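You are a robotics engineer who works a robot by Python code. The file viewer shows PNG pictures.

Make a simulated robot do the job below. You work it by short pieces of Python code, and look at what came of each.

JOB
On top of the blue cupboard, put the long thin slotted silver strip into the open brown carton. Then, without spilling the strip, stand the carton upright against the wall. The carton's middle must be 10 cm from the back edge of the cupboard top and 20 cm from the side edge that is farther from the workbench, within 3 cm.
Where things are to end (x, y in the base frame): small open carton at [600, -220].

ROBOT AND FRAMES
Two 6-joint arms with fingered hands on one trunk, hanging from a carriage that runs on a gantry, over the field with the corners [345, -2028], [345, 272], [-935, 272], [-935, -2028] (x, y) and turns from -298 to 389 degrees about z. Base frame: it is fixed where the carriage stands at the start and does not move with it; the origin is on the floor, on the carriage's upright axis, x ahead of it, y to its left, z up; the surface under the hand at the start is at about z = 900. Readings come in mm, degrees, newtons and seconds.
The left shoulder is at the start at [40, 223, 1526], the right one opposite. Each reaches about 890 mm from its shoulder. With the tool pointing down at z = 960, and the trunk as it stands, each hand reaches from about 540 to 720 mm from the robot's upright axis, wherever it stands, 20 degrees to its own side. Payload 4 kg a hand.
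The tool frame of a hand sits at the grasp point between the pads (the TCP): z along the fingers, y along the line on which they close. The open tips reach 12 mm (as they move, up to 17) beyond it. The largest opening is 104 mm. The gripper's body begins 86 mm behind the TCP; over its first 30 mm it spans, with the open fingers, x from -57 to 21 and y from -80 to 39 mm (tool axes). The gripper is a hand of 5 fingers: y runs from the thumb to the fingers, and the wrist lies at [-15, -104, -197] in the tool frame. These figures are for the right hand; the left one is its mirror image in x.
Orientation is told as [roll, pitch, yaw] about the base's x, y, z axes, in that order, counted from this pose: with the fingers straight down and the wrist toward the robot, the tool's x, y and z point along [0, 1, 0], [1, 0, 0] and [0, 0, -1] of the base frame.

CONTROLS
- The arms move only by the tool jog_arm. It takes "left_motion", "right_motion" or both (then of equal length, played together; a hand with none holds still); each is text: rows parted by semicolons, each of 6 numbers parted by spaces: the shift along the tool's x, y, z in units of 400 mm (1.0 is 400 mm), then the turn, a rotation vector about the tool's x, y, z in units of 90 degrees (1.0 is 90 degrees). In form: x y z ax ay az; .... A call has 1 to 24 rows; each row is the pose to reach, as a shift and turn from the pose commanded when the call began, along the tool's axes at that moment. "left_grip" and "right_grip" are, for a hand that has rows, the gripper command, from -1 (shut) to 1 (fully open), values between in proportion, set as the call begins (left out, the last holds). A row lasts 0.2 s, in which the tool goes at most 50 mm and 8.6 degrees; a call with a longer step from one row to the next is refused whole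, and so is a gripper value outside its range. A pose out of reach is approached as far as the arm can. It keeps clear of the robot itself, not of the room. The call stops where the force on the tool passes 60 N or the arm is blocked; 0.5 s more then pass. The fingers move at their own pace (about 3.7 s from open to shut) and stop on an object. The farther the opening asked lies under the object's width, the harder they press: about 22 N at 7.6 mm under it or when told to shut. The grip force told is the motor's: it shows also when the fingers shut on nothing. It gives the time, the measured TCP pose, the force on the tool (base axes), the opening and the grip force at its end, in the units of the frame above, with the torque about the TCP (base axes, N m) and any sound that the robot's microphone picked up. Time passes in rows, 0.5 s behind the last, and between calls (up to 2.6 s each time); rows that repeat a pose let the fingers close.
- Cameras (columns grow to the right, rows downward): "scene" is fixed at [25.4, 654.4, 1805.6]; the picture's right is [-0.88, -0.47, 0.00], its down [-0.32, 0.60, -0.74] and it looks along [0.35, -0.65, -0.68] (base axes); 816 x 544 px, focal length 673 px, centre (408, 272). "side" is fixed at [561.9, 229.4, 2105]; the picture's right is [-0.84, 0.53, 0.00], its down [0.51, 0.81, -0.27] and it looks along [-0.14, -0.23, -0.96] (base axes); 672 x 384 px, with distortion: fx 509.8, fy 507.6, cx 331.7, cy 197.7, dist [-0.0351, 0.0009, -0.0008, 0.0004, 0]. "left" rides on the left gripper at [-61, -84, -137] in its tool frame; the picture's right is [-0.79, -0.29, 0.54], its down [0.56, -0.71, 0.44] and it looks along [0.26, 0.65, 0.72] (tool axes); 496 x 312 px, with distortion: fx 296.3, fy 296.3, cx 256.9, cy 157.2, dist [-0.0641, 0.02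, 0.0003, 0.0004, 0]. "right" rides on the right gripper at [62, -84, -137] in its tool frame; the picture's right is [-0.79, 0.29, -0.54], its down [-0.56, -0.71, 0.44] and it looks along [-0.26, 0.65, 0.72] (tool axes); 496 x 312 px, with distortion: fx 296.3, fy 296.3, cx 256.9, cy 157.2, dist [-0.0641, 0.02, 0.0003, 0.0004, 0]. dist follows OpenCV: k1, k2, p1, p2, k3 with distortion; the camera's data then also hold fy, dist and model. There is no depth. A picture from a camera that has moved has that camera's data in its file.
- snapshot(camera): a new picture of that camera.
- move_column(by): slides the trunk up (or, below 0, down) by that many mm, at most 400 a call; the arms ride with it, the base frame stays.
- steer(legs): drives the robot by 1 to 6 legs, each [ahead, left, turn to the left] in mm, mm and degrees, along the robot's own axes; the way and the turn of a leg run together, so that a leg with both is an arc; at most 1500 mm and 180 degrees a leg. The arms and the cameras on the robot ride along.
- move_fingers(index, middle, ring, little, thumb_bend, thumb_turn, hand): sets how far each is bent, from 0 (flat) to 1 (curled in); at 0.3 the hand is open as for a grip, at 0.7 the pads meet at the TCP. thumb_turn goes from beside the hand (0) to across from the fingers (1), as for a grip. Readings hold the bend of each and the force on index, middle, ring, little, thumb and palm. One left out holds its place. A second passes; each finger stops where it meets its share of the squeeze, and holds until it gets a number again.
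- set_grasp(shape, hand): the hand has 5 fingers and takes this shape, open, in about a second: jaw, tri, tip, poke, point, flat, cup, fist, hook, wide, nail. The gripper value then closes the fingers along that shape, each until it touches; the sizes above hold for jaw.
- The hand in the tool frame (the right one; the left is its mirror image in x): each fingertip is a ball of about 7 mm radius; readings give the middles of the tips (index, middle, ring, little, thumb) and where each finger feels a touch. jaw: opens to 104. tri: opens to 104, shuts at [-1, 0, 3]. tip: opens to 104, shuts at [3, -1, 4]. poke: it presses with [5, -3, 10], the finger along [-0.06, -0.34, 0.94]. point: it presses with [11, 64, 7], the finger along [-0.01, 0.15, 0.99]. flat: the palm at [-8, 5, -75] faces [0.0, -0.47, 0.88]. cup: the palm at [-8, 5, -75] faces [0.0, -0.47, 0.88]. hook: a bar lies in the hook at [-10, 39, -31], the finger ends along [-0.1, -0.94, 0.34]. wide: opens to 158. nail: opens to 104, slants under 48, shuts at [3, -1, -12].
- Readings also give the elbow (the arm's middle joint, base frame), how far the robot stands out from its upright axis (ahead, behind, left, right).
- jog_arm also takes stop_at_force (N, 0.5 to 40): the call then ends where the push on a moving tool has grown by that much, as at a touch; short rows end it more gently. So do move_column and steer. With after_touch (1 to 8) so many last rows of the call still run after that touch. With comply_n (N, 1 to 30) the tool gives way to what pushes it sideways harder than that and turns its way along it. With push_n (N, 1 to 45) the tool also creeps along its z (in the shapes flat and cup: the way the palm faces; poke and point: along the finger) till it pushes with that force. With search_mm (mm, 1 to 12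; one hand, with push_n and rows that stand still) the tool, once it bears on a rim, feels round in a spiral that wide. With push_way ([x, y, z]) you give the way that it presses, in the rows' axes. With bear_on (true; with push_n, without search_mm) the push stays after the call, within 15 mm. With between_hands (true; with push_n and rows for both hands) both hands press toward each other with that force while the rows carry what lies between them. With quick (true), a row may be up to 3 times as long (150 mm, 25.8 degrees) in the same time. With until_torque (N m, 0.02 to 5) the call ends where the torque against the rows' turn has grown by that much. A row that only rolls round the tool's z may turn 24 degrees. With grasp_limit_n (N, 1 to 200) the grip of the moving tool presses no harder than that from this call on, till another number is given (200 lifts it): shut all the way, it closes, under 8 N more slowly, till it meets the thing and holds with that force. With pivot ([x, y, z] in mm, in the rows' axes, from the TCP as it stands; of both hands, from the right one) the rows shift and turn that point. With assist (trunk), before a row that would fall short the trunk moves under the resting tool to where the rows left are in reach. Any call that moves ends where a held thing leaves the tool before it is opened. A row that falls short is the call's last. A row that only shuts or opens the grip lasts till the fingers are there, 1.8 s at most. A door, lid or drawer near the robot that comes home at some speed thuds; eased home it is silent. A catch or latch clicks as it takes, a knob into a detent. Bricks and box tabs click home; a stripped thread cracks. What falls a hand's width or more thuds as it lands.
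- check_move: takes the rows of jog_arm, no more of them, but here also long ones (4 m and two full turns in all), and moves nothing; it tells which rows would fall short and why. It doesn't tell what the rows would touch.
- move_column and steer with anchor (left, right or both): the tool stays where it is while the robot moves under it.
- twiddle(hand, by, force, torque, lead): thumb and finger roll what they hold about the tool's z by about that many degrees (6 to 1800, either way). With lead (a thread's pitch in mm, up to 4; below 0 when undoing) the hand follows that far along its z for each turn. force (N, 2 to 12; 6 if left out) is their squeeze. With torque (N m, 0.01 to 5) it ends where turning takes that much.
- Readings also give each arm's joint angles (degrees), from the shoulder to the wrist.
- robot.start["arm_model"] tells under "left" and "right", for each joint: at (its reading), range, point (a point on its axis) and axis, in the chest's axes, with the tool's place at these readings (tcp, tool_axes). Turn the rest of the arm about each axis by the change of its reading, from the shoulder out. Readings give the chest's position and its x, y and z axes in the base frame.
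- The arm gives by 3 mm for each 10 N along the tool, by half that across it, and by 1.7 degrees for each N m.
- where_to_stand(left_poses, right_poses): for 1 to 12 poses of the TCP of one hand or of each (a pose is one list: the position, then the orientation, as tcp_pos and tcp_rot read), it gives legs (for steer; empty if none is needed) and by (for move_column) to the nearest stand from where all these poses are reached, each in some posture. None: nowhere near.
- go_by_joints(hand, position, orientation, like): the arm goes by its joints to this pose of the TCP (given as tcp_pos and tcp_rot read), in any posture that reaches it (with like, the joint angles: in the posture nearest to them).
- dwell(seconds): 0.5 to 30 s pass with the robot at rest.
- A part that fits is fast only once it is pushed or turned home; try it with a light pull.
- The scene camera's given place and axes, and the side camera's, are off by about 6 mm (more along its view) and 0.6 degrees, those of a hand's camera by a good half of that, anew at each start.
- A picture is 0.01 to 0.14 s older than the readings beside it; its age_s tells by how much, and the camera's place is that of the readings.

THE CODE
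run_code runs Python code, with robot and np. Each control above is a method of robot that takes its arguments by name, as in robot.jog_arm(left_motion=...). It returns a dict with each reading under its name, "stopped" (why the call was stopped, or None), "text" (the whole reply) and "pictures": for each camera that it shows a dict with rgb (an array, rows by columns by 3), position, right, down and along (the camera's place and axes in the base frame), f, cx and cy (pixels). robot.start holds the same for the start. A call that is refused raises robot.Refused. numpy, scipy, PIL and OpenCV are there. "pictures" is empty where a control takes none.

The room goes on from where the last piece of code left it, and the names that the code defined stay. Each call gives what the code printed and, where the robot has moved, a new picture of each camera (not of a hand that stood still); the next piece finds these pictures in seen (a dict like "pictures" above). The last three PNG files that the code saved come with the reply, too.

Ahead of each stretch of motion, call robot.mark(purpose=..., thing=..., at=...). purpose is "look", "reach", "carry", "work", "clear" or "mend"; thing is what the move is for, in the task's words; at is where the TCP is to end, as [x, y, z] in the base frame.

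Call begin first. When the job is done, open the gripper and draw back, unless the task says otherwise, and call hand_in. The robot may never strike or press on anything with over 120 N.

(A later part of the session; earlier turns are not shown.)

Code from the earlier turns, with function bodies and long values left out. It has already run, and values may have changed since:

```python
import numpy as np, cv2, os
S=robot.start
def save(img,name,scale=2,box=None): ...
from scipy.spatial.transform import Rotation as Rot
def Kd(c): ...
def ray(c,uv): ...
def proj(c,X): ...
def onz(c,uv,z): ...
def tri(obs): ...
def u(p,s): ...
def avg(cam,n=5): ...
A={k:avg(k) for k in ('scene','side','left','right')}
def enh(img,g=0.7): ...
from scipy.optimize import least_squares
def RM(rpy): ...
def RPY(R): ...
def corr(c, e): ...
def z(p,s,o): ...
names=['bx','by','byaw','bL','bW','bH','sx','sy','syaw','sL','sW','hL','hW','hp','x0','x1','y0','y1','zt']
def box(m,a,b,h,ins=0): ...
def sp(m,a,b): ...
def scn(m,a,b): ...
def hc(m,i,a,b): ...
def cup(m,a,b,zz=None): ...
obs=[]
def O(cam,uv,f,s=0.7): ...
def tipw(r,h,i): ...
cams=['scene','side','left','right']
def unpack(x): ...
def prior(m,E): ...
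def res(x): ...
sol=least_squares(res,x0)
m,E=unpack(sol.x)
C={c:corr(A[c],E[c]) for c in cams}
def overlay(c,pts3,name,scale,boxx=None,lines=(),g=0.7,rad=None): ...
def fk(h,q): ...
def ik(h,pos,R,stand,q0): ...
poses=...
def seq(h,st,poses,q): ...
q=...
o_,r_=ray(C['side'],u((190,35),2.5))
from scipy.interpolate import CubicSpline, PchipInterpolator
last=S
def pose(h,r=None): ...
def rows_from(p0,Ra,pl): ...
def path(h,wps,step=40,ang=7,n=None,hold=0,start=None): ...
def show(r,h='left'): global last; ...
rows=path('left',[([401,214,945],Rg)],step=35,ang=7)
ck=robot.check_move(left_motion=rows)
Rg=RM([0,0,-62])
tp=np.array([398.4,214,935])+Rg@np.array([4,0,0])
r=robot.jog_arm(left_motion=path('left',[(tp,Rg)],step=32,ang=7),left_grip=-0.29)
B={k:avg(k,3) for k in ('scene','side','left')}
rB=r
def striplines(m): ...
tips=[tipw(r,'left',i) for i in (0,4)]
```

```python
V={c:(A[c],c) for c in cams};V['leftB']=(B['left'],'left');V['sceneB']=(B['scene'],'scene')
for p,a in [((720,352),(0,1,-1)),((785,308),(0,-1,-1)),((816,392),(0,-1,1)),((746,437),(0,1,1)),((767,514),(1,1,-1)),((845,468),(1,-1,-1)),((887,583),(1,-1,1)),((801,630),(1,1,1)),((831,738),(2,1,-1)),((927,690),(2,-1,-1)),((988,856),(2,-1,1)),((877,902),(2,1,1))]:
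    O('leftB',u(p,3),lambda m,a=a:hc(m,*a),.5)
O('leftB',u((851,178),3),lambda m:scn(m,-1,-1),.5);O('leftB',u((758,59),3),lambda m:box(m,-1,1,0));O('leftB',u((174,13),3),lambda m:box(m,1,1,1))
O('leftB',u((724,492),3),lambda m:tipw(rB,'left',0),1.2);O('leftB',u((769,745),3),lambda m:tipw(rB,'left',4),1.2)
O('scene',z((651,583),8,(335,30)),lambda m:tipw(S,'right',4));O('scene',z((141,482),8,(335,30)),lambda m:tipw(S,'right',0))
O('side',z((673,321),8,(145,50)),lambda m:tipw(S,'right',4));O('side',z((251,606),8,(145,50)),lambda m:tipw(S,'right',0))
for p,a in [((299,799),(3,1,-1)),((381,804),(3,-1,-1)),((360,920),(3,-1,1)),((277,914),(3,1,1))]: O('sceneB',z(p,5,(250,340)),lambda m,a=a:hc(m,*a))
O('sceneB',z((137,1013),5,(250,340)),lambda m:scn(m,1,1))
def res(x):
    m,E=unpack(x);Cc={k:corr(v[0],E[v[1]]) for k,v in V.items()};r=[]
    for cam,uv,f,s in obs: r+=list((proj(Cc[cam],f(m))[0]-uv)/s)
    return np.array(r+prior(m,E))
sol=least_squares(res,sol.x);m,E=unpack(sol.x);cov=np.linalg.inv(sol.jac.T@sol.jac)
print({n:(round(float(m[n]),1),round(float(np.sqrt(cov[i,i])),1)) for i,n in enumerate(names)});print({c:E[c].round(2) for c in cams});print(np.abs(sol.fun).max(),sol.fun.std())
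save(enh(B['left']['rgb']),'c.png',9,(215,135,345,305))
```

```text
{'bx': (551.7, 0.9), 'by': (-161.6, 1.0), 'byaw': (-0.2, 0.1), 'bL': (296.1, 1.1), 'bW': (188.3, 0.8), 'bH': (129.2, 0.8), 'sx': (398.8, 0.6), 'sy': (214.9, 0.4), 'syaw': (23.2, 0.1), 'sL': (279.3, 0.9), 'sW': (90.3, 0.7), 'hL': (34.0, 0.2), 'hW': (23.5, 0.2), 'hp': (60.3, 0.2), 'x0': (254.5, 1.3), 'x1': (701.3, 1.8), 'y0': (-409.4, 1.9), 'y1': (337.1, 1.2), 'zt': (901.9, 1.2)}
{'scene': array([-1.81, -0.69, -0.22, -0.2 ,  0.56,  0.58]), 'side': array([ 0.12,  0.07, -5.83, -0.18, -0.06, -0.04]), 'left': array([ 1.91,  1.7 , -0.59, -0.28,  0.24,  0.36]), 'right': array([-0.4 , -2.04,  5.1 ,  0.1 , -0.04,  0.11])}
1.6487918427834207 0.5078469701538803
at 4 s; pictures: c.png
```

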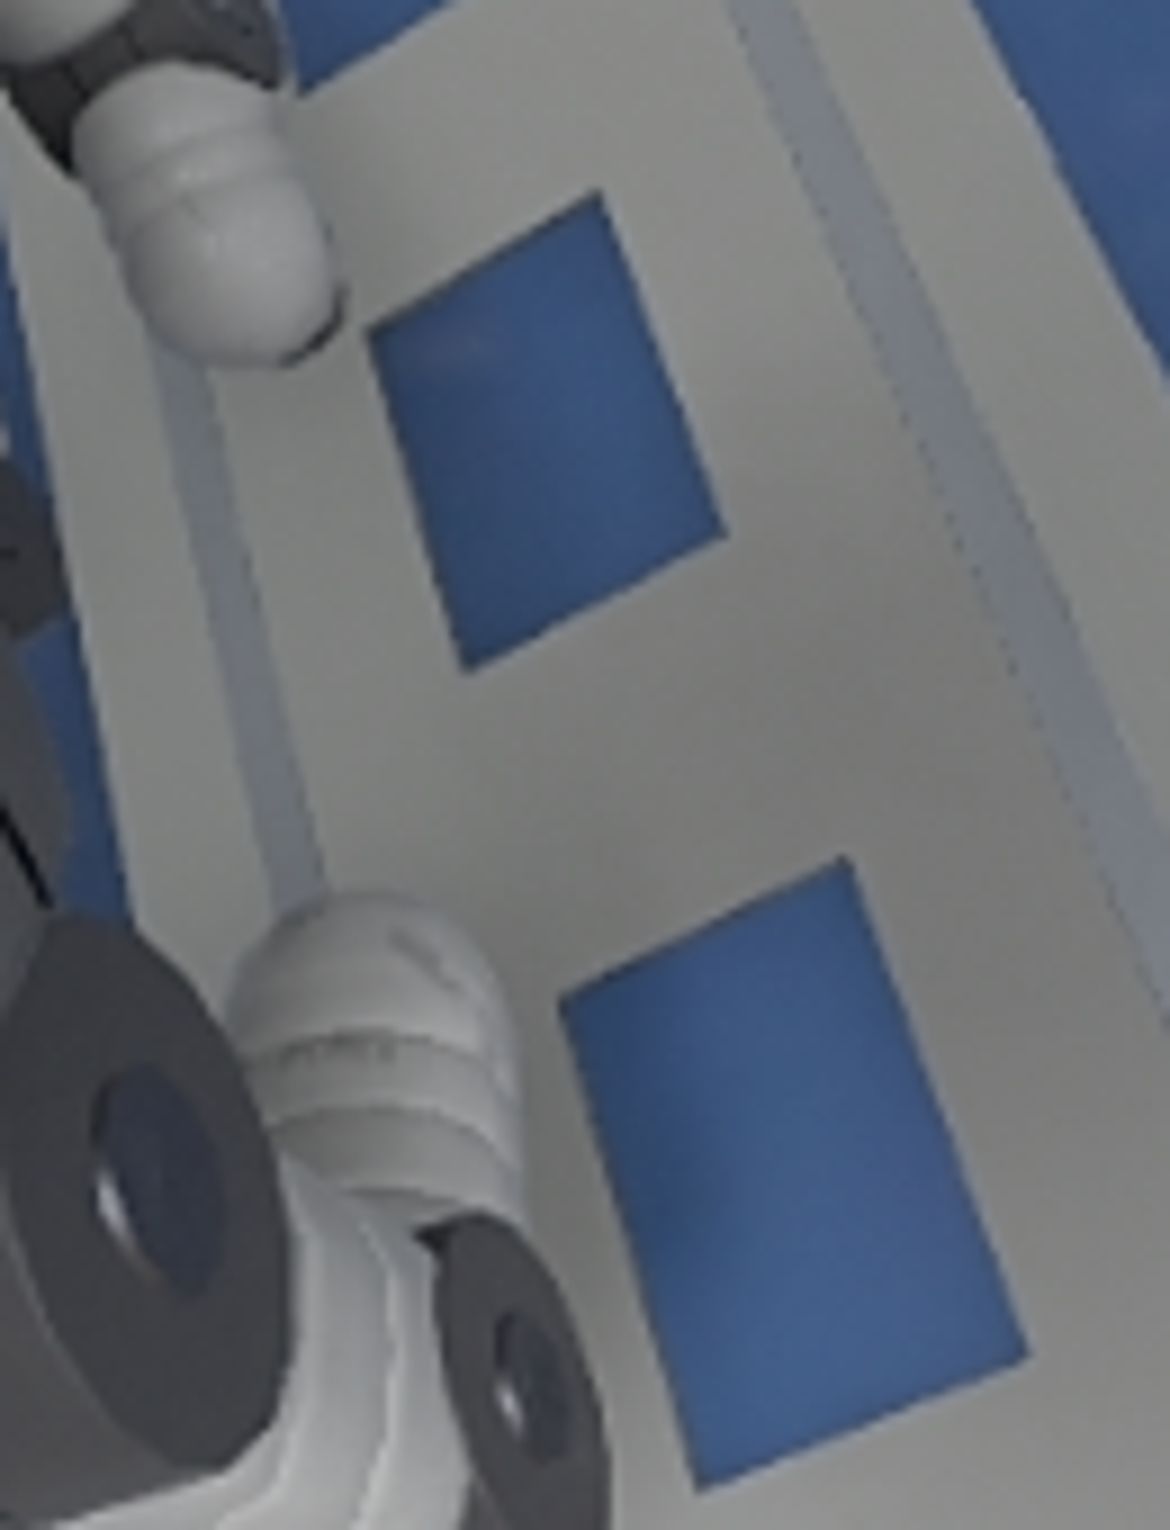

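```python
Rg=RM([0,0,-61])
tp=np.array([398.8,214.9,901])+Rg@np.array([4,1,0])
r=robot.jog_arm(left_motion=path('left',[(tp,Rg)],step=12,n=5));show(r)
Z6='0 0 0 0 0 0'
r=robot.jog_arm(left_motion='; '.join([Z6]*5),push_n=3);show(r)
print([tipw(r,'left',i).round(1) for i in (0,4)])
c=avg('left',3);save(enh(c['rgb']),'c.png',7,(195,115,345,305))
```

```text
t 4.9 stopped None
   left_tcp_pos [403.5, 214.5, 901.2]
   left_tcp_rot [0.0, 0.1, -61.3]
   left_force [0.5, 0.8, -0.3]
   left_moment [-0.01, 0.02, 0.0]
   left_opening 36.8
   left_finger_force 0.1
   left_shape nail
   left_bend [0.67, 0.93, 0.95, 0.96, 0.46, 1.0]
   left_finger forces [0.0, 0.1, 0.1, 0.0, 0.0, 0.0]
   left_fingertips [[-7.6, 25.2, -12.0], [9.6, -3.8, -47.1], [25.5, -7.3, -54.7], [41.7, -9.1, -60.3], [-0.4, -27.3, -13.8]]
   left_joint angles [-1.3, 5.7, 0.0, 87.8, 39.8, -70.4, -68.5]
   left_elbow [62.6, 255.6, 1184.4]
   left joints allow a turn about the tool's z of [110.0, -70.0]
   robot x, y, heading [-0.3, 0.1, 0.2]
   chest position [0.6, 0.8, 1525.9]
t 6.0 stopped None
   left_tcp_pos [403.1, 214.6, 897.5]
   left_tcp_rot [0.0, 0.1, -61.3]
   left_force [-0.3, -0.2, 1.6]
   left_mean force [0.16, 0.16, 0.18]
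   left_moment [0.02, 0.04, -0.01]
   left_opening 36.8
   left_finger_force 0.0
   left_shape nail
   left_bend [0.67, 0.93, 0.95, 0.96, 0.46, 1.0]
   left_finger forces [0.7, 0.0, 0.0, 0.1, 1.6, 0.1]
   left_fingertips [[-7.6, 25.2, -12.0], [9.6, -3.8, -47.1], [25.5, -7.3, -54.7], [41.7, -9.1, -60.3], [-0.4, -27.3, -13.8]]
   left_touch [[-11.9, 21.2, -5.2], None, None, None, [-5.0, -22.5, -5.7]]
   left_joint angles [-1.1, 5.7, 0.0, 86.7, 40.0, -69.7, -69.1]
   left_elbow [62.4, 256.5, 1182.9]
   left joints allow a turn about the tool's z of [110.0, -70.0]
   robot x, y, heading [-0.3, 0.1, 0.2]
   chest position [0.5, 0.9, 1526.0]
[array([408.5, 188.8, 909.5]), array([389.7, 238.3, 911.3])]
at 6 s; pictures: scene, left, side, c.png
```

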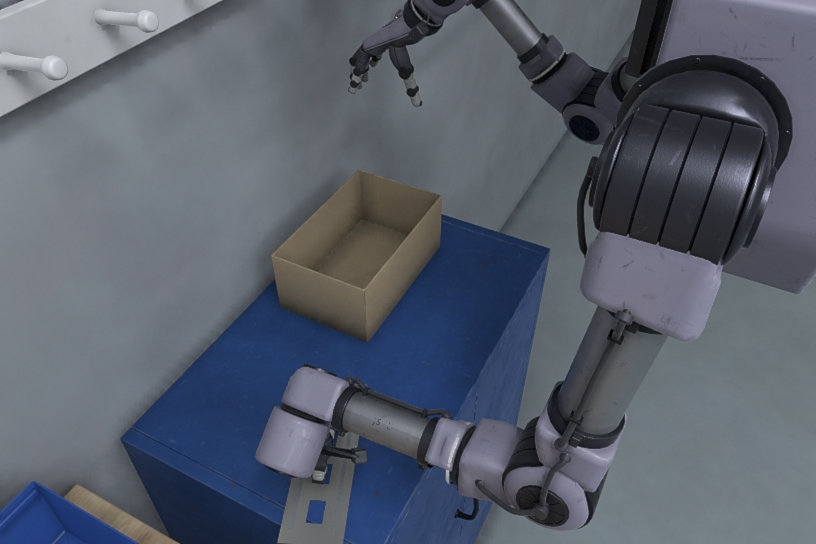

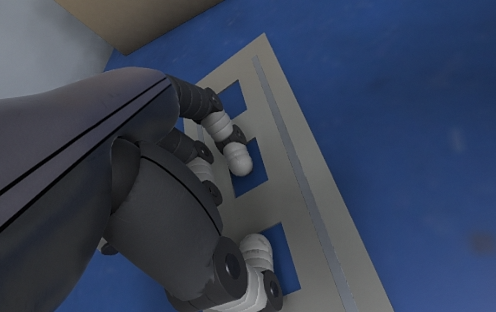

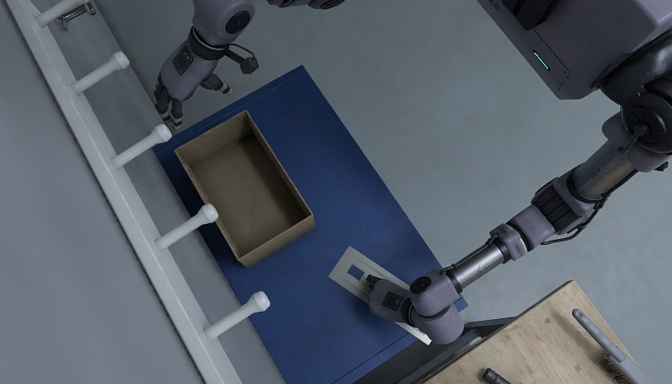

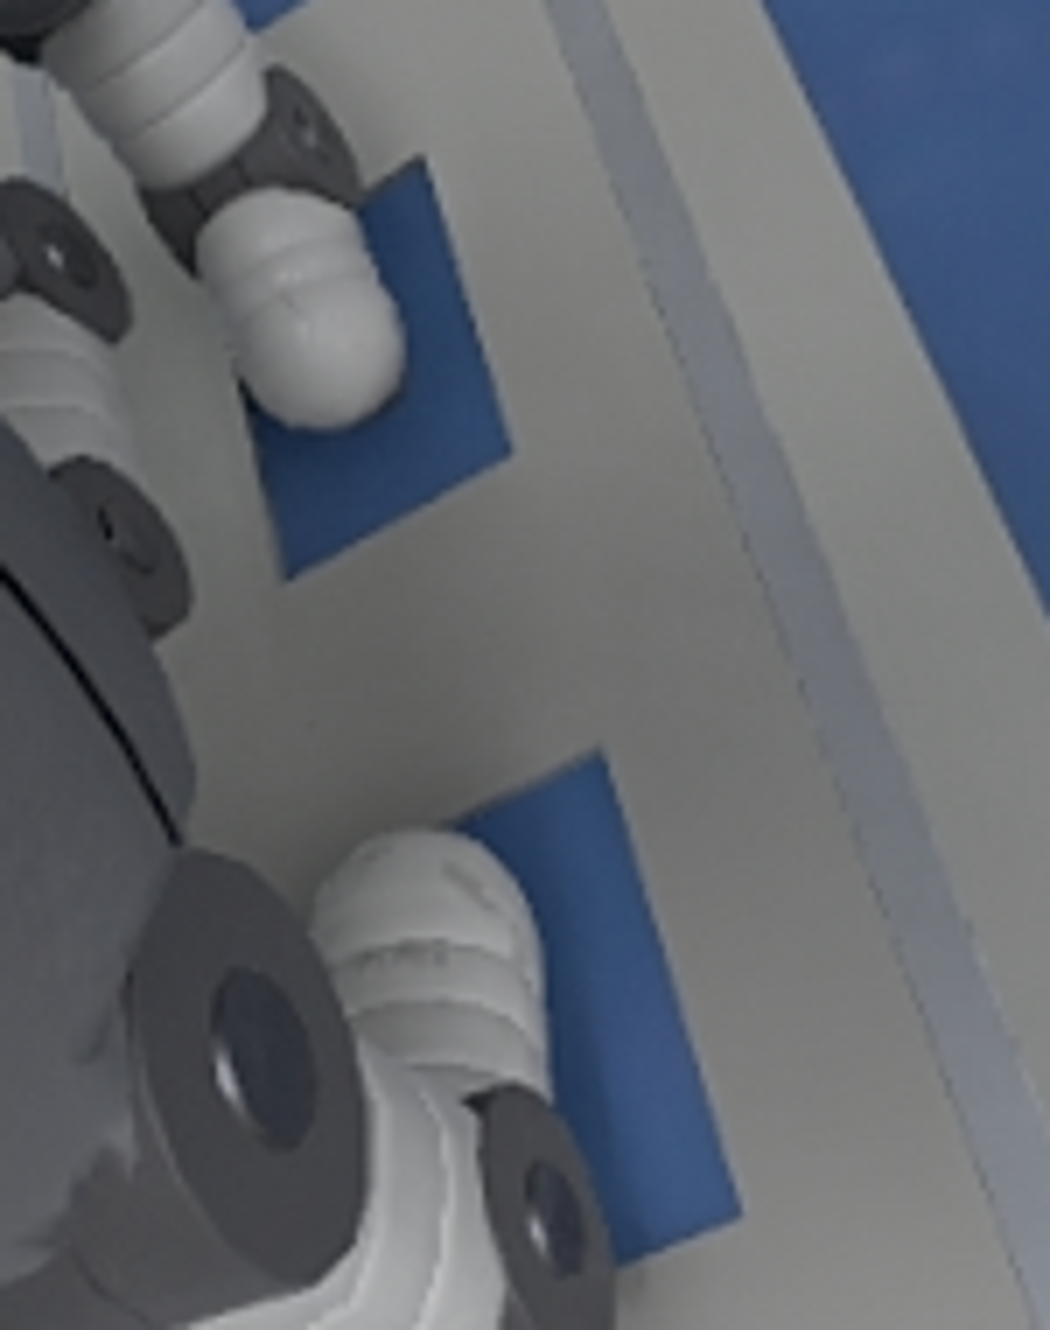

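```python
r=robot.jog_arm(left_motion='; '.join([Z6]*8),left_grip=-1,grasp_limit_n=6,push_n=3);show(r)
print([tipw(r,'left',i).round(1) for i in (0,4)])
c=avg('left',3);save(enh(c['rgb']),'c.png',7,(195,115,345,305))
```

```text
t 10.2 stopped None
   left_tcp_pos [404.0, 215.0, 896.1]
   left_tcp_rot [0.0, 0.1, -61.3]
   left_force [0.2, -0.2, 1.8]
   left_mean force [-0.19, 0.27, 2.57]
   left_moment [-0.02, 0.01, 0.04]
   left_opening 0.1
   left_finger_force 5.9
   left_shape nail
   left_bend [0.76, 1.0, 1.0, 1.0, 0.55, 1.0]
   left_finger forces [0.0, 0.1, 0.0, 0.0, 0.0, 0.0]
   left_fingertips [[-5.9, 1.8, -12.1], [10.0, -2.0, -59.7], [26.6, -3.2, -65.7], [43.0, -7.6, -70.7], [0.3, -7.1, -14.2]]
   left_joint angles [-1.1, 5.7, 0.0, 86.5, 40.1, -69.6, -69.2]
   left_elbow [62.4, 256.5, 1182.9]
   left joints allow a turn about the tool's z of [110.0, -70.0]
   robot x, y, heading [-0.3, 0.1, 0.2]
   chest position [0.6, 1.0, 1525.9]
[array([399.7, 210.6, 908.2]), array([400.9, 221.4, 910.3])]
at 10 s; pictures: scene, left, side, c.png
```

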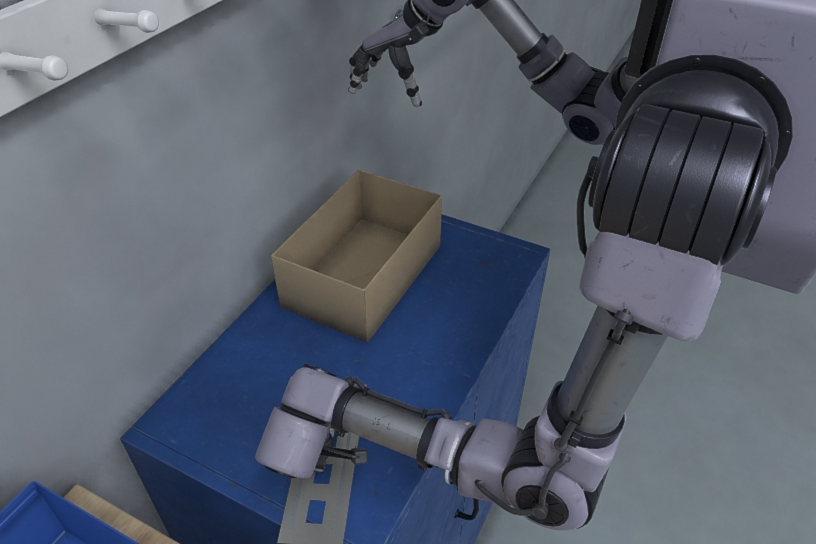

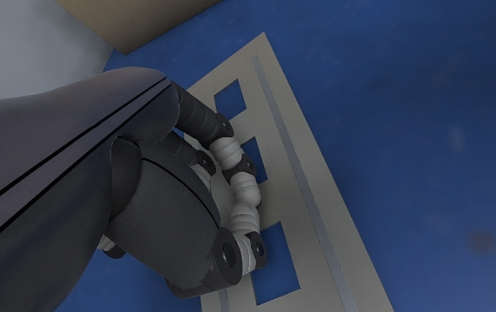

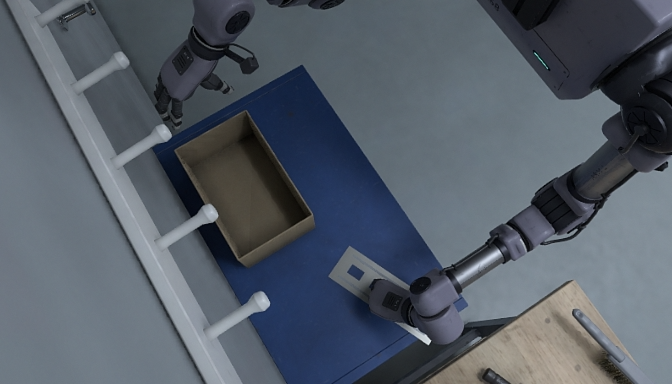

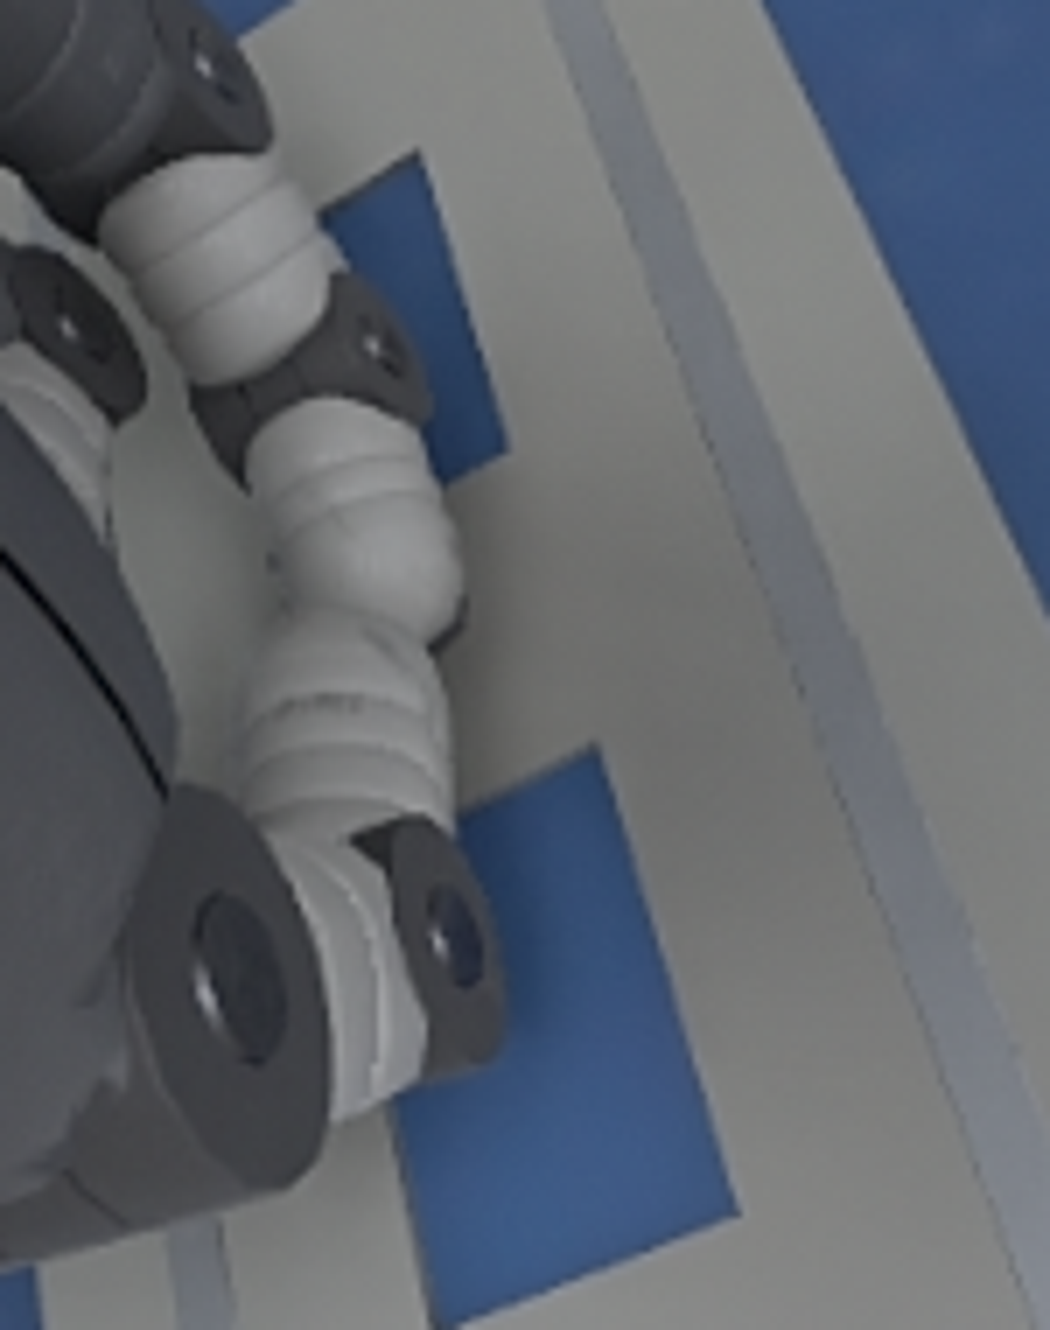

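```python
C={c:corr(A[c],E[c]) for c in cams}
print('bench corner',tri([(C['scene'],u((153,968),2)),(C['left'],u((700,78),3))]))
print('bench front corner',onz(C['side'],u((1435,701),2.5),902),onz(C['side'],(470,351),902),onz(C['left'],u((1200,925),3),902),onz(C['left'],u((1225,925),3),902))
print('handle',tri([(C['scene'],u((795,30),2)),(C['side'],u((190,35),2.5))]))
st=(0,0,0.2,1526)
q=seq('left',st,[([422,160,915],-66.8),([342,262,915],-39),([330,272,935],-20),([315,285,935],0),([300,297,935],20),([285,310,935],35),([274,317,935],51),([274,317,897],51),([274,317,980],51),([300,300,1060],40),([400,250,1075],20),([500,200,1075],0)],last['left_joint angles'])
for st in [(0,-330,0,1526),(40,-330,-5,1526),(60,-300,-10,1526)]:
    seq('left',st,[([556,-135,1075],0),([556,-135,915],0),([500,-100,1070],0),([459,-90,1070],0),([459,-90,1005],0),([511,-146,1005],0),([480,-120,1120],0)],q)
D={k:avg(k,3) for k in ('scene','side')}
save(enh(D['side']['rgb']),'a.png',5,(400,250,672,384))
save(enh(D['side']['rgb']),'b.png',8,(30,0,170,90))
save(enh(D['scene']['rgb']),'c.png',8,(350,0,470,80))
```

```text
bench corner (array([700.9, 424.7, 901.5]), [0.1, 0.1])
bench front corner [  7.74791074 425.68615949 902.        ] [312.24945875 423.42310622 902.        ] [287.41962554 422.71689155 902.        ] [285.51921627 418.36142564 902.        ]
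handle (array([ 665.4, -538.2, 1266.7]), [9.4, 9.4])
(0, 0, 0.2, 1526)
   [422, 160, 915] -66.8 [  3.  -2.   0.  86.  33. -75. -72.] 0.0 elbow [  87.  211. 1184.] wrist [ 395.  262. 1112.]
   [342, 262, 915] -39 [-18.  11.   0. 103.  36. -57. -45.] 0.0 elbow [ -35.  290. 1195.] wrist [ 270.  339. 1112.]
   [330, 272, 935] -20 [-24.   8.   0. 109.  21. -51. -23.] 0.0 elbow [ -70.  270. 1202.] wrist [ 237.  322. 1132.]
   [315, 285, 935] 0 [-27.   3.   0. 109.   2. -45.   1.] 0.0 elbow [ -91.  240. 1207.] wrist [ 211.  300. 1132.]
   [300, 297, 935] 20 [-29.  -2.   0. 107. -18. -43.  28.] 0.0 elbow [-102.  213. 1211.] wrist [ 197.  275. 1132.]
   [285, 310, 935] 35 [-30.  -3.   0. 105. -31. -46.  48.] 0.0 elbow [-106.  203. 1213.] wrist [ 191.  262. 1132.]
   [274, 317, 935] 51 [-29.  -6.   0. 103. -40. -53.  65.] 0.0 elbow [-100.  189. 1212.] wrist [ 197.  245. 1132.]
   [274, 317, 897] 51 [-27.  -4.   0.  94. -43. -48.  72.] 0.0 elbow [ -91.  196. 1207.] wrist [ 197.  245. 1094.]
   [274, 317, 980] 51 [-30.  -7.   0. 113. -38. -60.  59.] 0.0 elbow [-107.  179. 1216.] wrist [ 197.  245. 1177.]
   [300, 300, 1060] 40 [-27. -12.   0. 127. -31. -69.  35.] 0.0 elbow [ -86.  152. 1212.] wrist [ 210.  244. 1257.]
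   [400, 250, 1075] 20 [-11. -15.   0. 120. -23. -72.  12.] 0.0 elbow [   8.  132. 1194.] wrist [ 297.  228. 1272.]
   [500, 200, 1075] 0 [  5. -14.   0. 105. -13. -73.  -4.] 0.0 elbow [  99.  138. 1197.] wrist [ 396.  215. 1272.]
(0, -330, 0, 1526)
   [556, -135, 1075] 0 [ 14. -12.   0.  94. -12. -71.  -1.] 0.0 elbow [ 149. -181. 1207.] wrist [ 452. -120. 1272.]
   [556, -135, 915] 0 [ 14.  -8.   0.  63. -12. -41.   6.] 0.0 elbow [ 152. -158. 1203.] wrist [ 452. -120. 1112.]
   [500, -100, 1070] 0 [  5.  -8.   0. 106.  -7. -73.  -2.] 0.0 elbow [  98. -155. 1189.] wrist [ 396.  -85. 1267.]
   [459, -90, 1070] 0 [ -2.  -7.   0. 114.  -6. -75.  -3.] 0.0 elbow [  59. -149. 1184.] wrist [ 355.  -75. 1267.]
   [459, -90, 1005] 0 [ -4.  -6.   0. 104.  -5. -62.  -2.] 0.0 elbow [  46. -142. 1182.] wrist [ 355.  -75. 1202.]
   [511, -146, 1005] 0 [  5. -14.   0.  92. -14. -60.  -1.] 0.0 elbow [  97. -189. 1195.] wrist [ 407. -131. 1202.]
   [480, -120, 1120] 0 [  5. -15.   0. 115. -12. -82.  -6.] 0.0 elbow [  98. -193. 1197.] wrist [ 376. -105. 1317.]
(40, -330, -5, 1526)
   [556, -135, 1075] 0 [  4.  -8.   0. 107. -10. -74.   2.] 0.0 elbow [ 151. -165. 1189.] wrist [ 452. -120. 1272.]
   [556, -135, 915] 0 [  3.  -5.   0.  78. -11. -44.   9.] 0.0 elbow [ 146. -147. 1186.] wrist [ 452. -120. 1112.]
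   [500, -100, 1070] 0 [ -6.  -3.   0. 117.  -5. -74.   4.] 0.0 elbow [  94. -126. 1181.] wrist [ 396.  -85. 1267.]
   [459, -90, 1070] 0 [-13.  -1.   0. 123.  -4. -74.   4.] 0.0 elbow [  52. -114. 1184.] wrist [ 355.  -75. 1267.]
   [459, -90, 1005] 0 [-15.  -1.   0. 113.  -4. -61.   5.] 0.0 elbow [  41. -112. 1186.] wrist [ 355.  -75. 1202.]
   [511, -146, 1005] 0 [ -5. -11.   0. 103. -12. -61.   3.] 0.0 elbow [  95. -174. 1186.] wrist [ 407. -131. 1202.]
   [480, -120, 1120] 0 [ -5. -10.   0. 126. -10. -84.  -1.] 0.0 elbow [  96. -170. 1186.] wrist [ 376. -105. 1317.]
(60, -300, -10, 1526)
   [556, -135, 1075] 0 [ -2.  -9.   0. 113. -14. -74.   6.] 0.0 elbow [ 150. -145. 1186.] wrist [ 452. -120. 1272.]
   [556, -135, 915] 0 [ -3.  -6.   0.  84. -15. -44.  15.] 0.0 elbow [ 144. -122. 1182.] wrist [ 452. -120. 1112.]
   [500, -100, 1070] 0 [-12.  -4.   0. 122.  -9. -73.   7.] 0.0 elbow [  92. -105. 1184.] wrist [ 396.  -85. 1267.]
   [459, -90, 1070] 0 [-20.  -4.   0. 128.  -9. -72.   7.] 0.0 elbow [  49.  -96. 1192.] wrist [ 355.  -75. 1267.]
   [459, -90, 1005] 0 [-21.  -3.   0. 117.  -9. -59.  10.] 0.0 elbow [  39.  -89. 1195.] wrist [ 355.  -75. 1202.]
   [511, -146, 1005] 0 [-11. -12.   0. 108. -16. -60.   7.] 0.0 elbow [  93. -153. 1190.] wrist [ 407. -131. 1202.]
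   [480, -120, 1120] 0 [-11. -13.   0. 131. -15. -82.  -0.] 0.0 elbow [  92. -160. 1191.] wrist [ 376. -105. 1317.]
at 10 s; pictures: a.png, b.png, c.png
```

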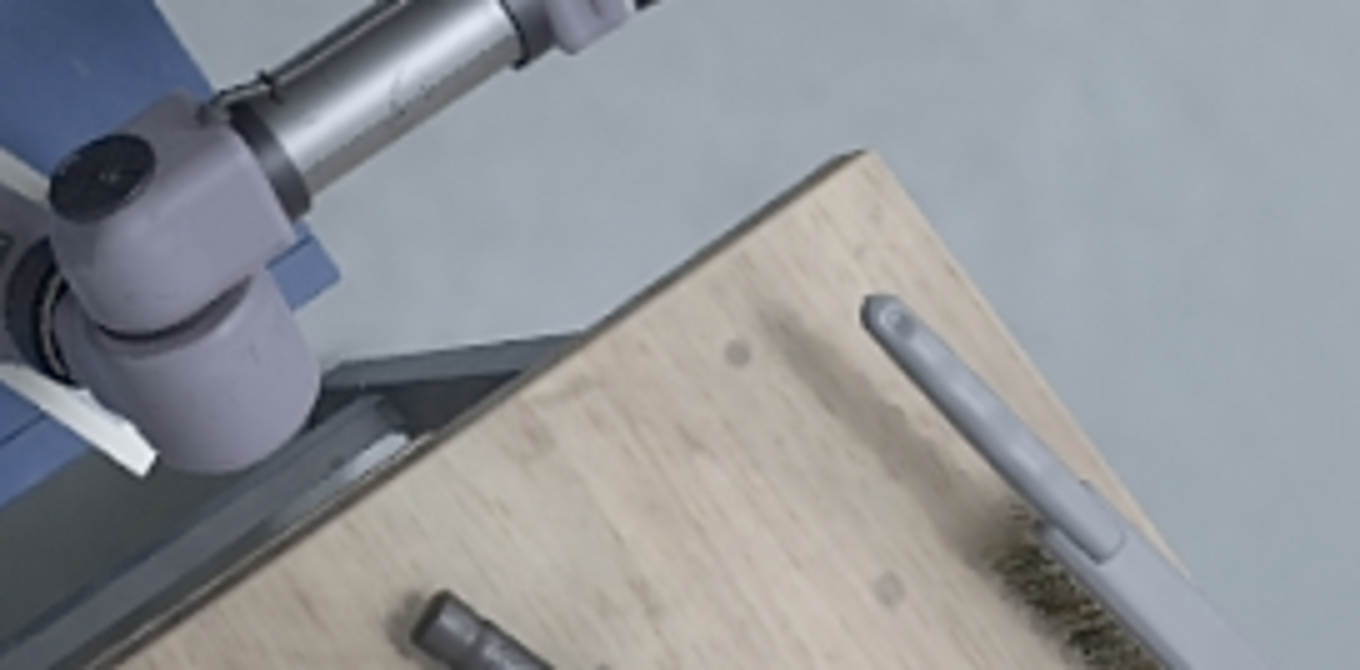

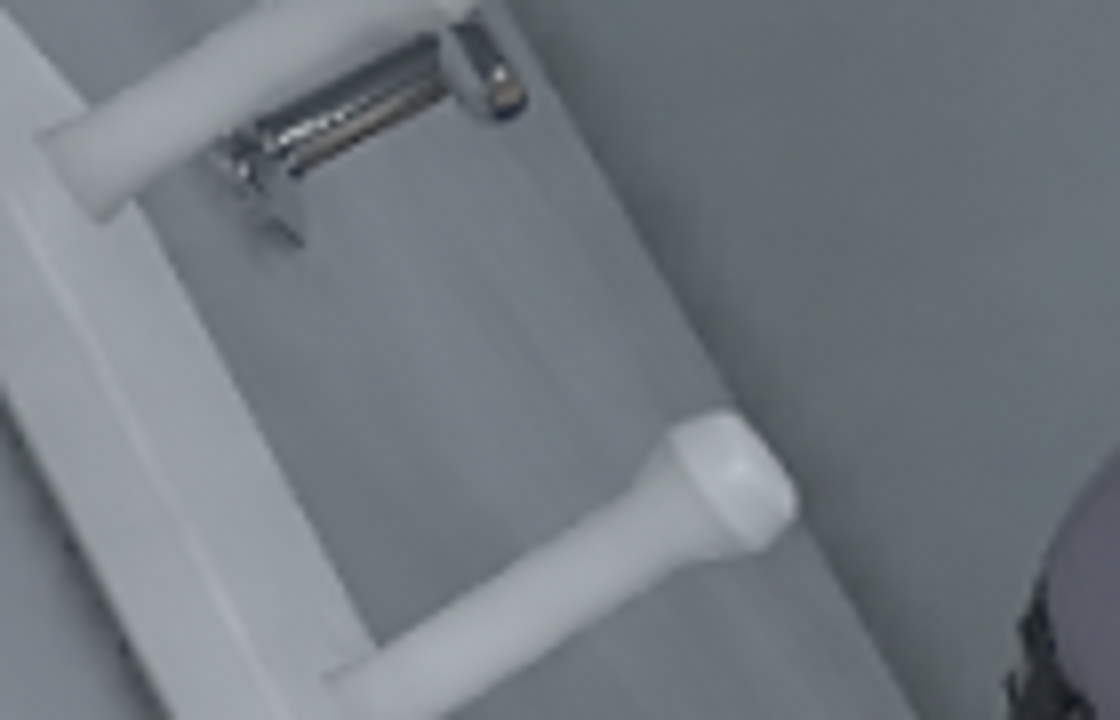

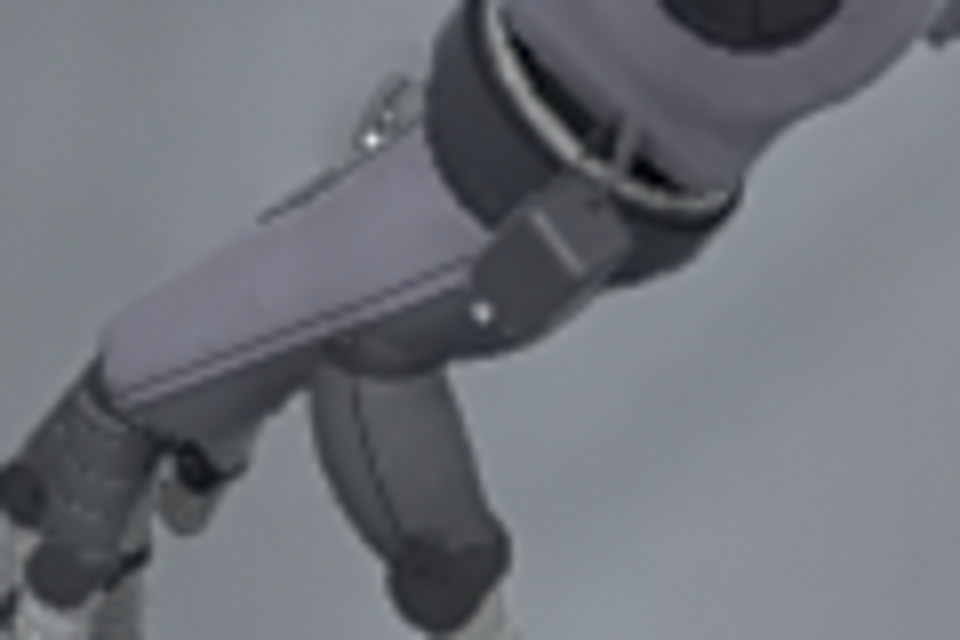

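```python
Rs=RM([0,0,-66.8]);c0=np.array([m['sx'],m['sy'],0])
tp=c0+Rs@np.array([0,60,0])
robot.mark(purpose='mend',thing='long thin slotted silver strip',at=[float(tp[0]),float(tp[1]),914])
p0,_=pose('left')
r=robot.jog_arm(left_motion=path('left',[(p0+[1,-2,12],RM([0,0,-62])),(tp+[0,0,926],Rs)],step=16),left_grip=1,grasp_limit_n=200);show(r)
r=robot.set_grasp(shape='jaw',hand='left');show(r)
robot.mark(purpose='reach',thing='long thin slotted silver strip',at=[float(tp[0]),float(tp[1]),914])
r=robot.jog_arm(left_motion=path('left',[(tp+[0,0,910],Rs)],n=4),stop_at_force=3);show(r)
print([tipw(r,'left',i).round(1) for i in range(5)])
```

```text
t 12.1 stopped None
   left_tcp_pos [421.8, 159.5, 926.6]
   left_tcp_rot [-0.3, -0.1, -66.4]
   left_force [0.9, 0.2, -0.1]
   left_moment [0.01, 0.02, 0.01]
   left_opening 94.0
   left_finger_force 0.1
   left_shape nail
   left_bend [0.31, 0.93, 0.95, 0.96, 0.34, 0.98]
   left_finger forces [0.0, 0.1, 0.0, 0.1, 0.0, 0.0]
   left_fingertips [[-10.9, 58.0, 3.1], [9.2, -3.8, -46.2], [26.2, -8.5, -55.3], [41.6, -9.3, -61.7], [-0.8, -58.8, 1.8]]
   left_joint angles [2.6, -1.8, 0.0, 88.3, 33.0, -77.0, -70.2]
   left_elbow [86.2, 209.9, 1184.0]
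   left joints allow a turn about the tool's z of [110.0, -40.0]
   robot x, y, heading [-0.3, 0.1, 0.2]
   chest position [0.5, 0.9, 1525.9]
t 13.1 stopped None
   left_tcp_pos [421.6, 159.6, 926.3]
   left_tcp_rot [-0.3, -0.1, -66.4]
   left_force [-0.6, -0.2, 0.0]
   left_moment [-0.04, 0.0, 0.03]
   left_opening 94.9
   left_finger_force 0.1
   left_shape jaw
   left_bend [0.31, 0.33, 0.36, 0.42, 0.34, 0.98]
   left_finger forces [0.1, 0.0, 0.1, 0.1, 0.1, 0.1]
   left_fingertips [[-10.9, 58.0, 3.1], [10.1, 54.9, 4.0], [29.3, 51.8, 1.7], [53.4, 45.1, -13.8], [0.6, -60.0, 2.0]]
   left_joint angles [2.6, -1.8, 0.0, 88.2, 33.0, -76.9, -70.2]
   left_elbow [86.2, 209.9, 1184.0]
   robot x, y, heading [-0.3, 0.1, 0.2]
   chest position [0.5, 0.9, 1525.9]
t 14.8 stopped stopped in row 4 (left hand): the force on the tool changed by as much as was asked; the commanded pose now lies on the row's line, as far along as the tool got
   left_tcp_pos [424.5, 160.4, 913.7]
   left_tcp_rot [0.1, -0.3, -67.2]
   left_force [-0.5, 0.0, 1.2]
   left_moment [-0.05, -0.02, 0.01]
   left_opening 96.4
   left_finger_force 0.0
   left_shape jaw
   left_bend [0.31, 0.3, 0.3, 0.34, 0.34, 0.98]
   left_finger forces [0.0, 1.1, 0.1, 0.0, 0.0, 0.0]
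   left_fingertips [[-10.9, 58.0, 3.1], [10.2, 59.4, 4.2], [30.7, 59.2, 1.0], [54.2, 50.7, -16.3], [-0.4, -59.4, 1.3]]
   left_touch [None, [9.5, 61.8, 11.7], None, None, None]
   left_joint angles [3.1, -1.7, 0.0, 85.4, 33.5, -74.8, -72.2]
   left_elbow [89.0, 212.1, 1183.4]
   left joints allow a turn about the tool's z of [110.0, -40.0]
   robot x, y, heading [-0.3, 0.1, 0.2]
   chest position [0.5, 0.9, 1525.9]
[array([436.9, 102.7, 910.9]), array([456.9, 109.6, 909.8]), array([475.7, 117.7, 913.1]), array([494.1, 134.7, 930.4]), array([401.1, 215. , 912.1])]
at 15 s; pictures: scene, left, side
```

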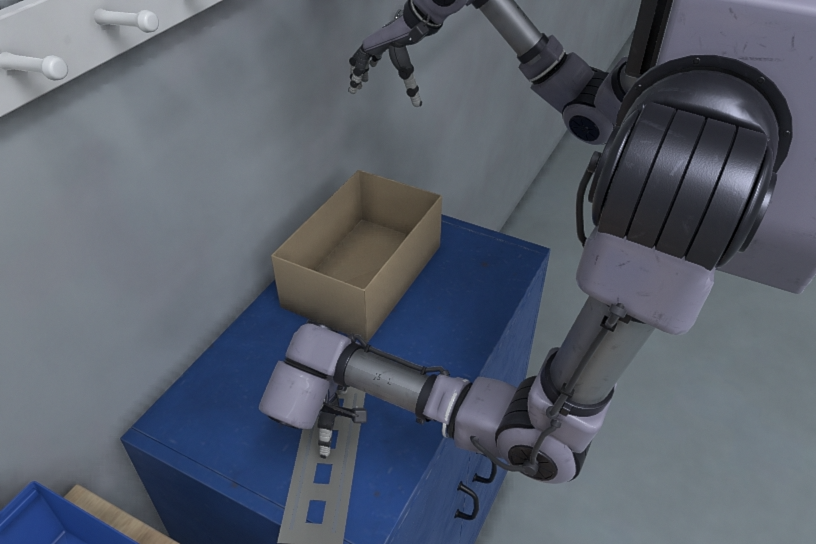

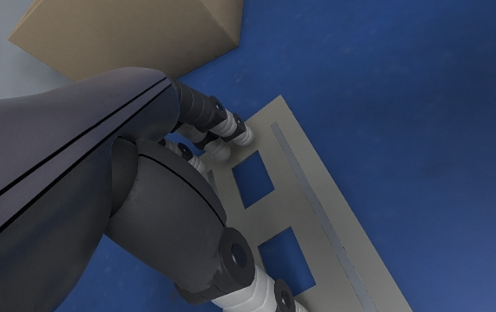

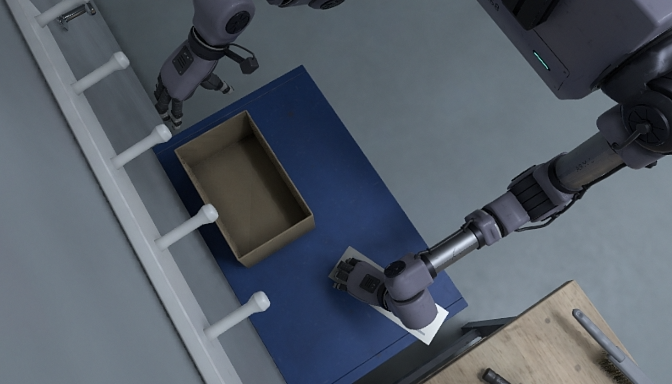

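```python
def Rz(a): return Rot.from_euler('z',a,degrees=True).as_matrix()
def Rt(v): return Rot.from_rotvec(np.radians(v)).as_matrix()
def ease(n,k=3.):
    w=np.minimum(1,np.minimum(np.arange(1,n+1),np.arange(n,0,-1))/k);return np.cumsum(w)/w.sum()
c1=np.array([296,297,0.]);dth=55-23.2
p0,Ra=pose('left')
pe=c1+Rz(dth)@(p0-c0)
robot.mark(purpose='work',thing='long thin slotted silver strip',at=[float(v) for v in pe])
r=robot.jog_arm(left_motion=rows_from(p0,Ra,[(p0-[0,0,1],Ra@Rt([-0.9,0,0]))]*3),push_n=7);show(r)
ff=r['left_finger forces']
if ff[4]>0.5:
    p0,Ra=pose('left')
    pl=[(c0+(c1-c0)*s+Rz(dth*s)@(p0-c0),Rz(dth*s)@Ra) for s in ease(14)]
    r=robot.jog_arm(left_motion=rows_from(p0,Ra,pl),push_n=7);show(r)
```

```text
t 16.2 stopped None
   left_tcp_pos [425.0, 159.2, 910.7]
   left_tcp_rot [0.4, -1.3, -67.0]
   left_force [0.4, 0.1, 4.7]
   left_mean force [-0.54, -0.2, 4.92]
   left_moment [-0.08, -0.03, 0.02]
   left_opening 95.7
   left_finger_force 0.1
   left_shape jaw
   left_bend [0.31, 0.3, 0.3, 0.34, 0.34, 0.98]
   left_finger forces [0.0, 2.8, 0.0, 0.1, 2.0, 0.0]
   left_fingertips [[-10.9, 58.0, 3.1], [10.8, 58.9, 2.8], [30.7, 59.2, 1.0], [54.2, 50.7, -16.3], [-0.4, -59.4, 1.3]]
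   left_touch [None, [7.7, 62.0, 10.8], None, None, [-0.1, -60.1, 8.1]]
   left_joint angles [2.9, -1.2, 0.0, 85.1, 35.0, -74.0, -72.9]
   left_elbow [89.8, 214.7, 1185.6]
   left joints allow a turn about the tool's z of [110.0, -40.0]
   robot x, y, heading [-0.3, 0.1, 0.2]
   chest position [0.7, 1.0, 1526.0]
t 19.7 stopped None
   left_tcp_pos [349.1, 261.7, 912.1]
   left_tcp_rot [0.6, -1.3, -35.2]
   left_force [0.4, -1.3, 6.1]
   left_moment [-0.05, -0.09, -0.07]
   left_opening 91.5
   left_finger_force 0.0
   left_shape jaw
   left_bend [0.31, 0.3, 0.3, 0.33, 0.38, 0.97]
   left_finger forces [0.0, 3.7, 0.0, 0.1, 2.4, 0.0]
   left_fingertips [[-10.9, 58.0, 3.1], [9.3, 59.0, 4.1], [30.7, 59.2, 1.0], [54.2, 52.1, -18.0], [-0.8, -55.4, 2.2]]
   left_touch [None, [6.7, 62.1, 11.7], None, None, [-4.0, -59.9, 8.7]]
   left_joint angles [-18.2, 10.5, 0.0, 102.3, 34.4, -52.9, -42.6]
   left_elbow [-34.5, 287.7, 1196.5]
   left joints allow a turn about the tool's z of [130.0, -70.0]
   robot x, y, heading [-0.3, 0.1, 0.2]
   chest position [0.8, 0.8, 1525.9]
at 20 s; pictures: scene, left, side
```

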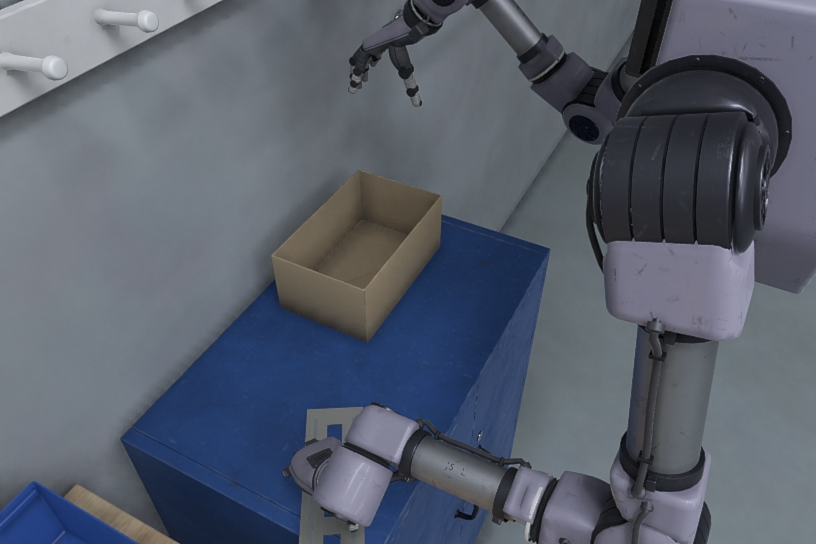

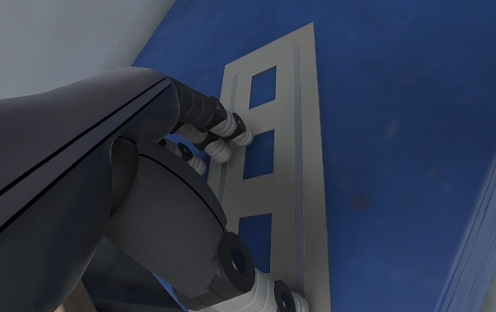

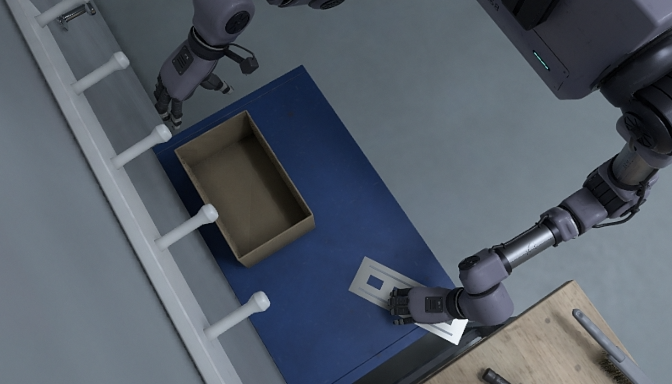

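```python
def grab(cs=('scene','side','left'),n=2): return {k:corr(avg(k,n),E[k]) for k in cs}
def fitstrip(ob,m0):
    def f(x):
        mm=dict(m0);mm['sx'],mm['sy'],mm['syaw']=x
        return np.concatenate([proj(c,(scn(mm,*a) if len(a)==2 else hc(mm,*a)))[0]-np.array(uv) for c,uv,a in ob])
    s=least_squares(f,[m0['sx'],m0['sy'],m0['syaw']]);mm=dict(m0);mm['sx'],mm['sy'],mm['syaw']=s.x
    print('strip',s.x.round(1),'res',s.fun.round(1));return mm
G=grab()
m1=fitstrip([(G['left'],(313,22),(-1,-1)),(G['left'],(225,65),(1,-1)),(G['side'],(365,256),(-1,-1)),(G['side'],(348,290),(1,-1)),(G['side'],(457,345),(1,1)),(G['scene'],(307,409),(1,-1))],m)
print([scn(m1,*a).round(0) for a in [(1,1),(-1,1),(1,-1),(-1,-1)]])
def instrip(mm,X): return (Rz(-mm['syaw'])@(np.array(X)-[mm['sx'],mm['sy'],0])).round(1)
print([instrip(m1,tipw(last,'left',i)) for i in range(5)]);print([tipw(last,'left',i).round(0) for i in range(5)])
overlay(G['left'],[],'a.png',3,lines=striplines(m1))
save(enh(G['side']['rgb']),'b.png',6,(330,230,530,384))
save(enh(G['scene']['rgb']),'c.png',6,(260,390,440,544))
```

```text
strip [362.7 253.9  30.9] res [ 0.2 -0.1  0.5  0.5 -0.5  0.  -0.4 -0.   0.1  0.2 -0.5  0. ]
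[array([330., 397., 903.]), array([252., 351., 903.]), array([473., 157., 903.]), array([396., 111., 903.])]
[array([  5.9, -43.8, 910.2]), array([ 24.8, -36.5, 909.4]), array([ 44.4, -27.9, 912.8]), array([ 62.6, -11.6, 931.8]), array([-30.9,  64. , 908.6])]
[array([390., 219., 910.]), array([403., 235., 909.]), array([415., 253., 913.]), array([422., 276., 932.]), array([303., 293., 909.])]
at 23 s; pictures: a.png, b.png, c.png
```

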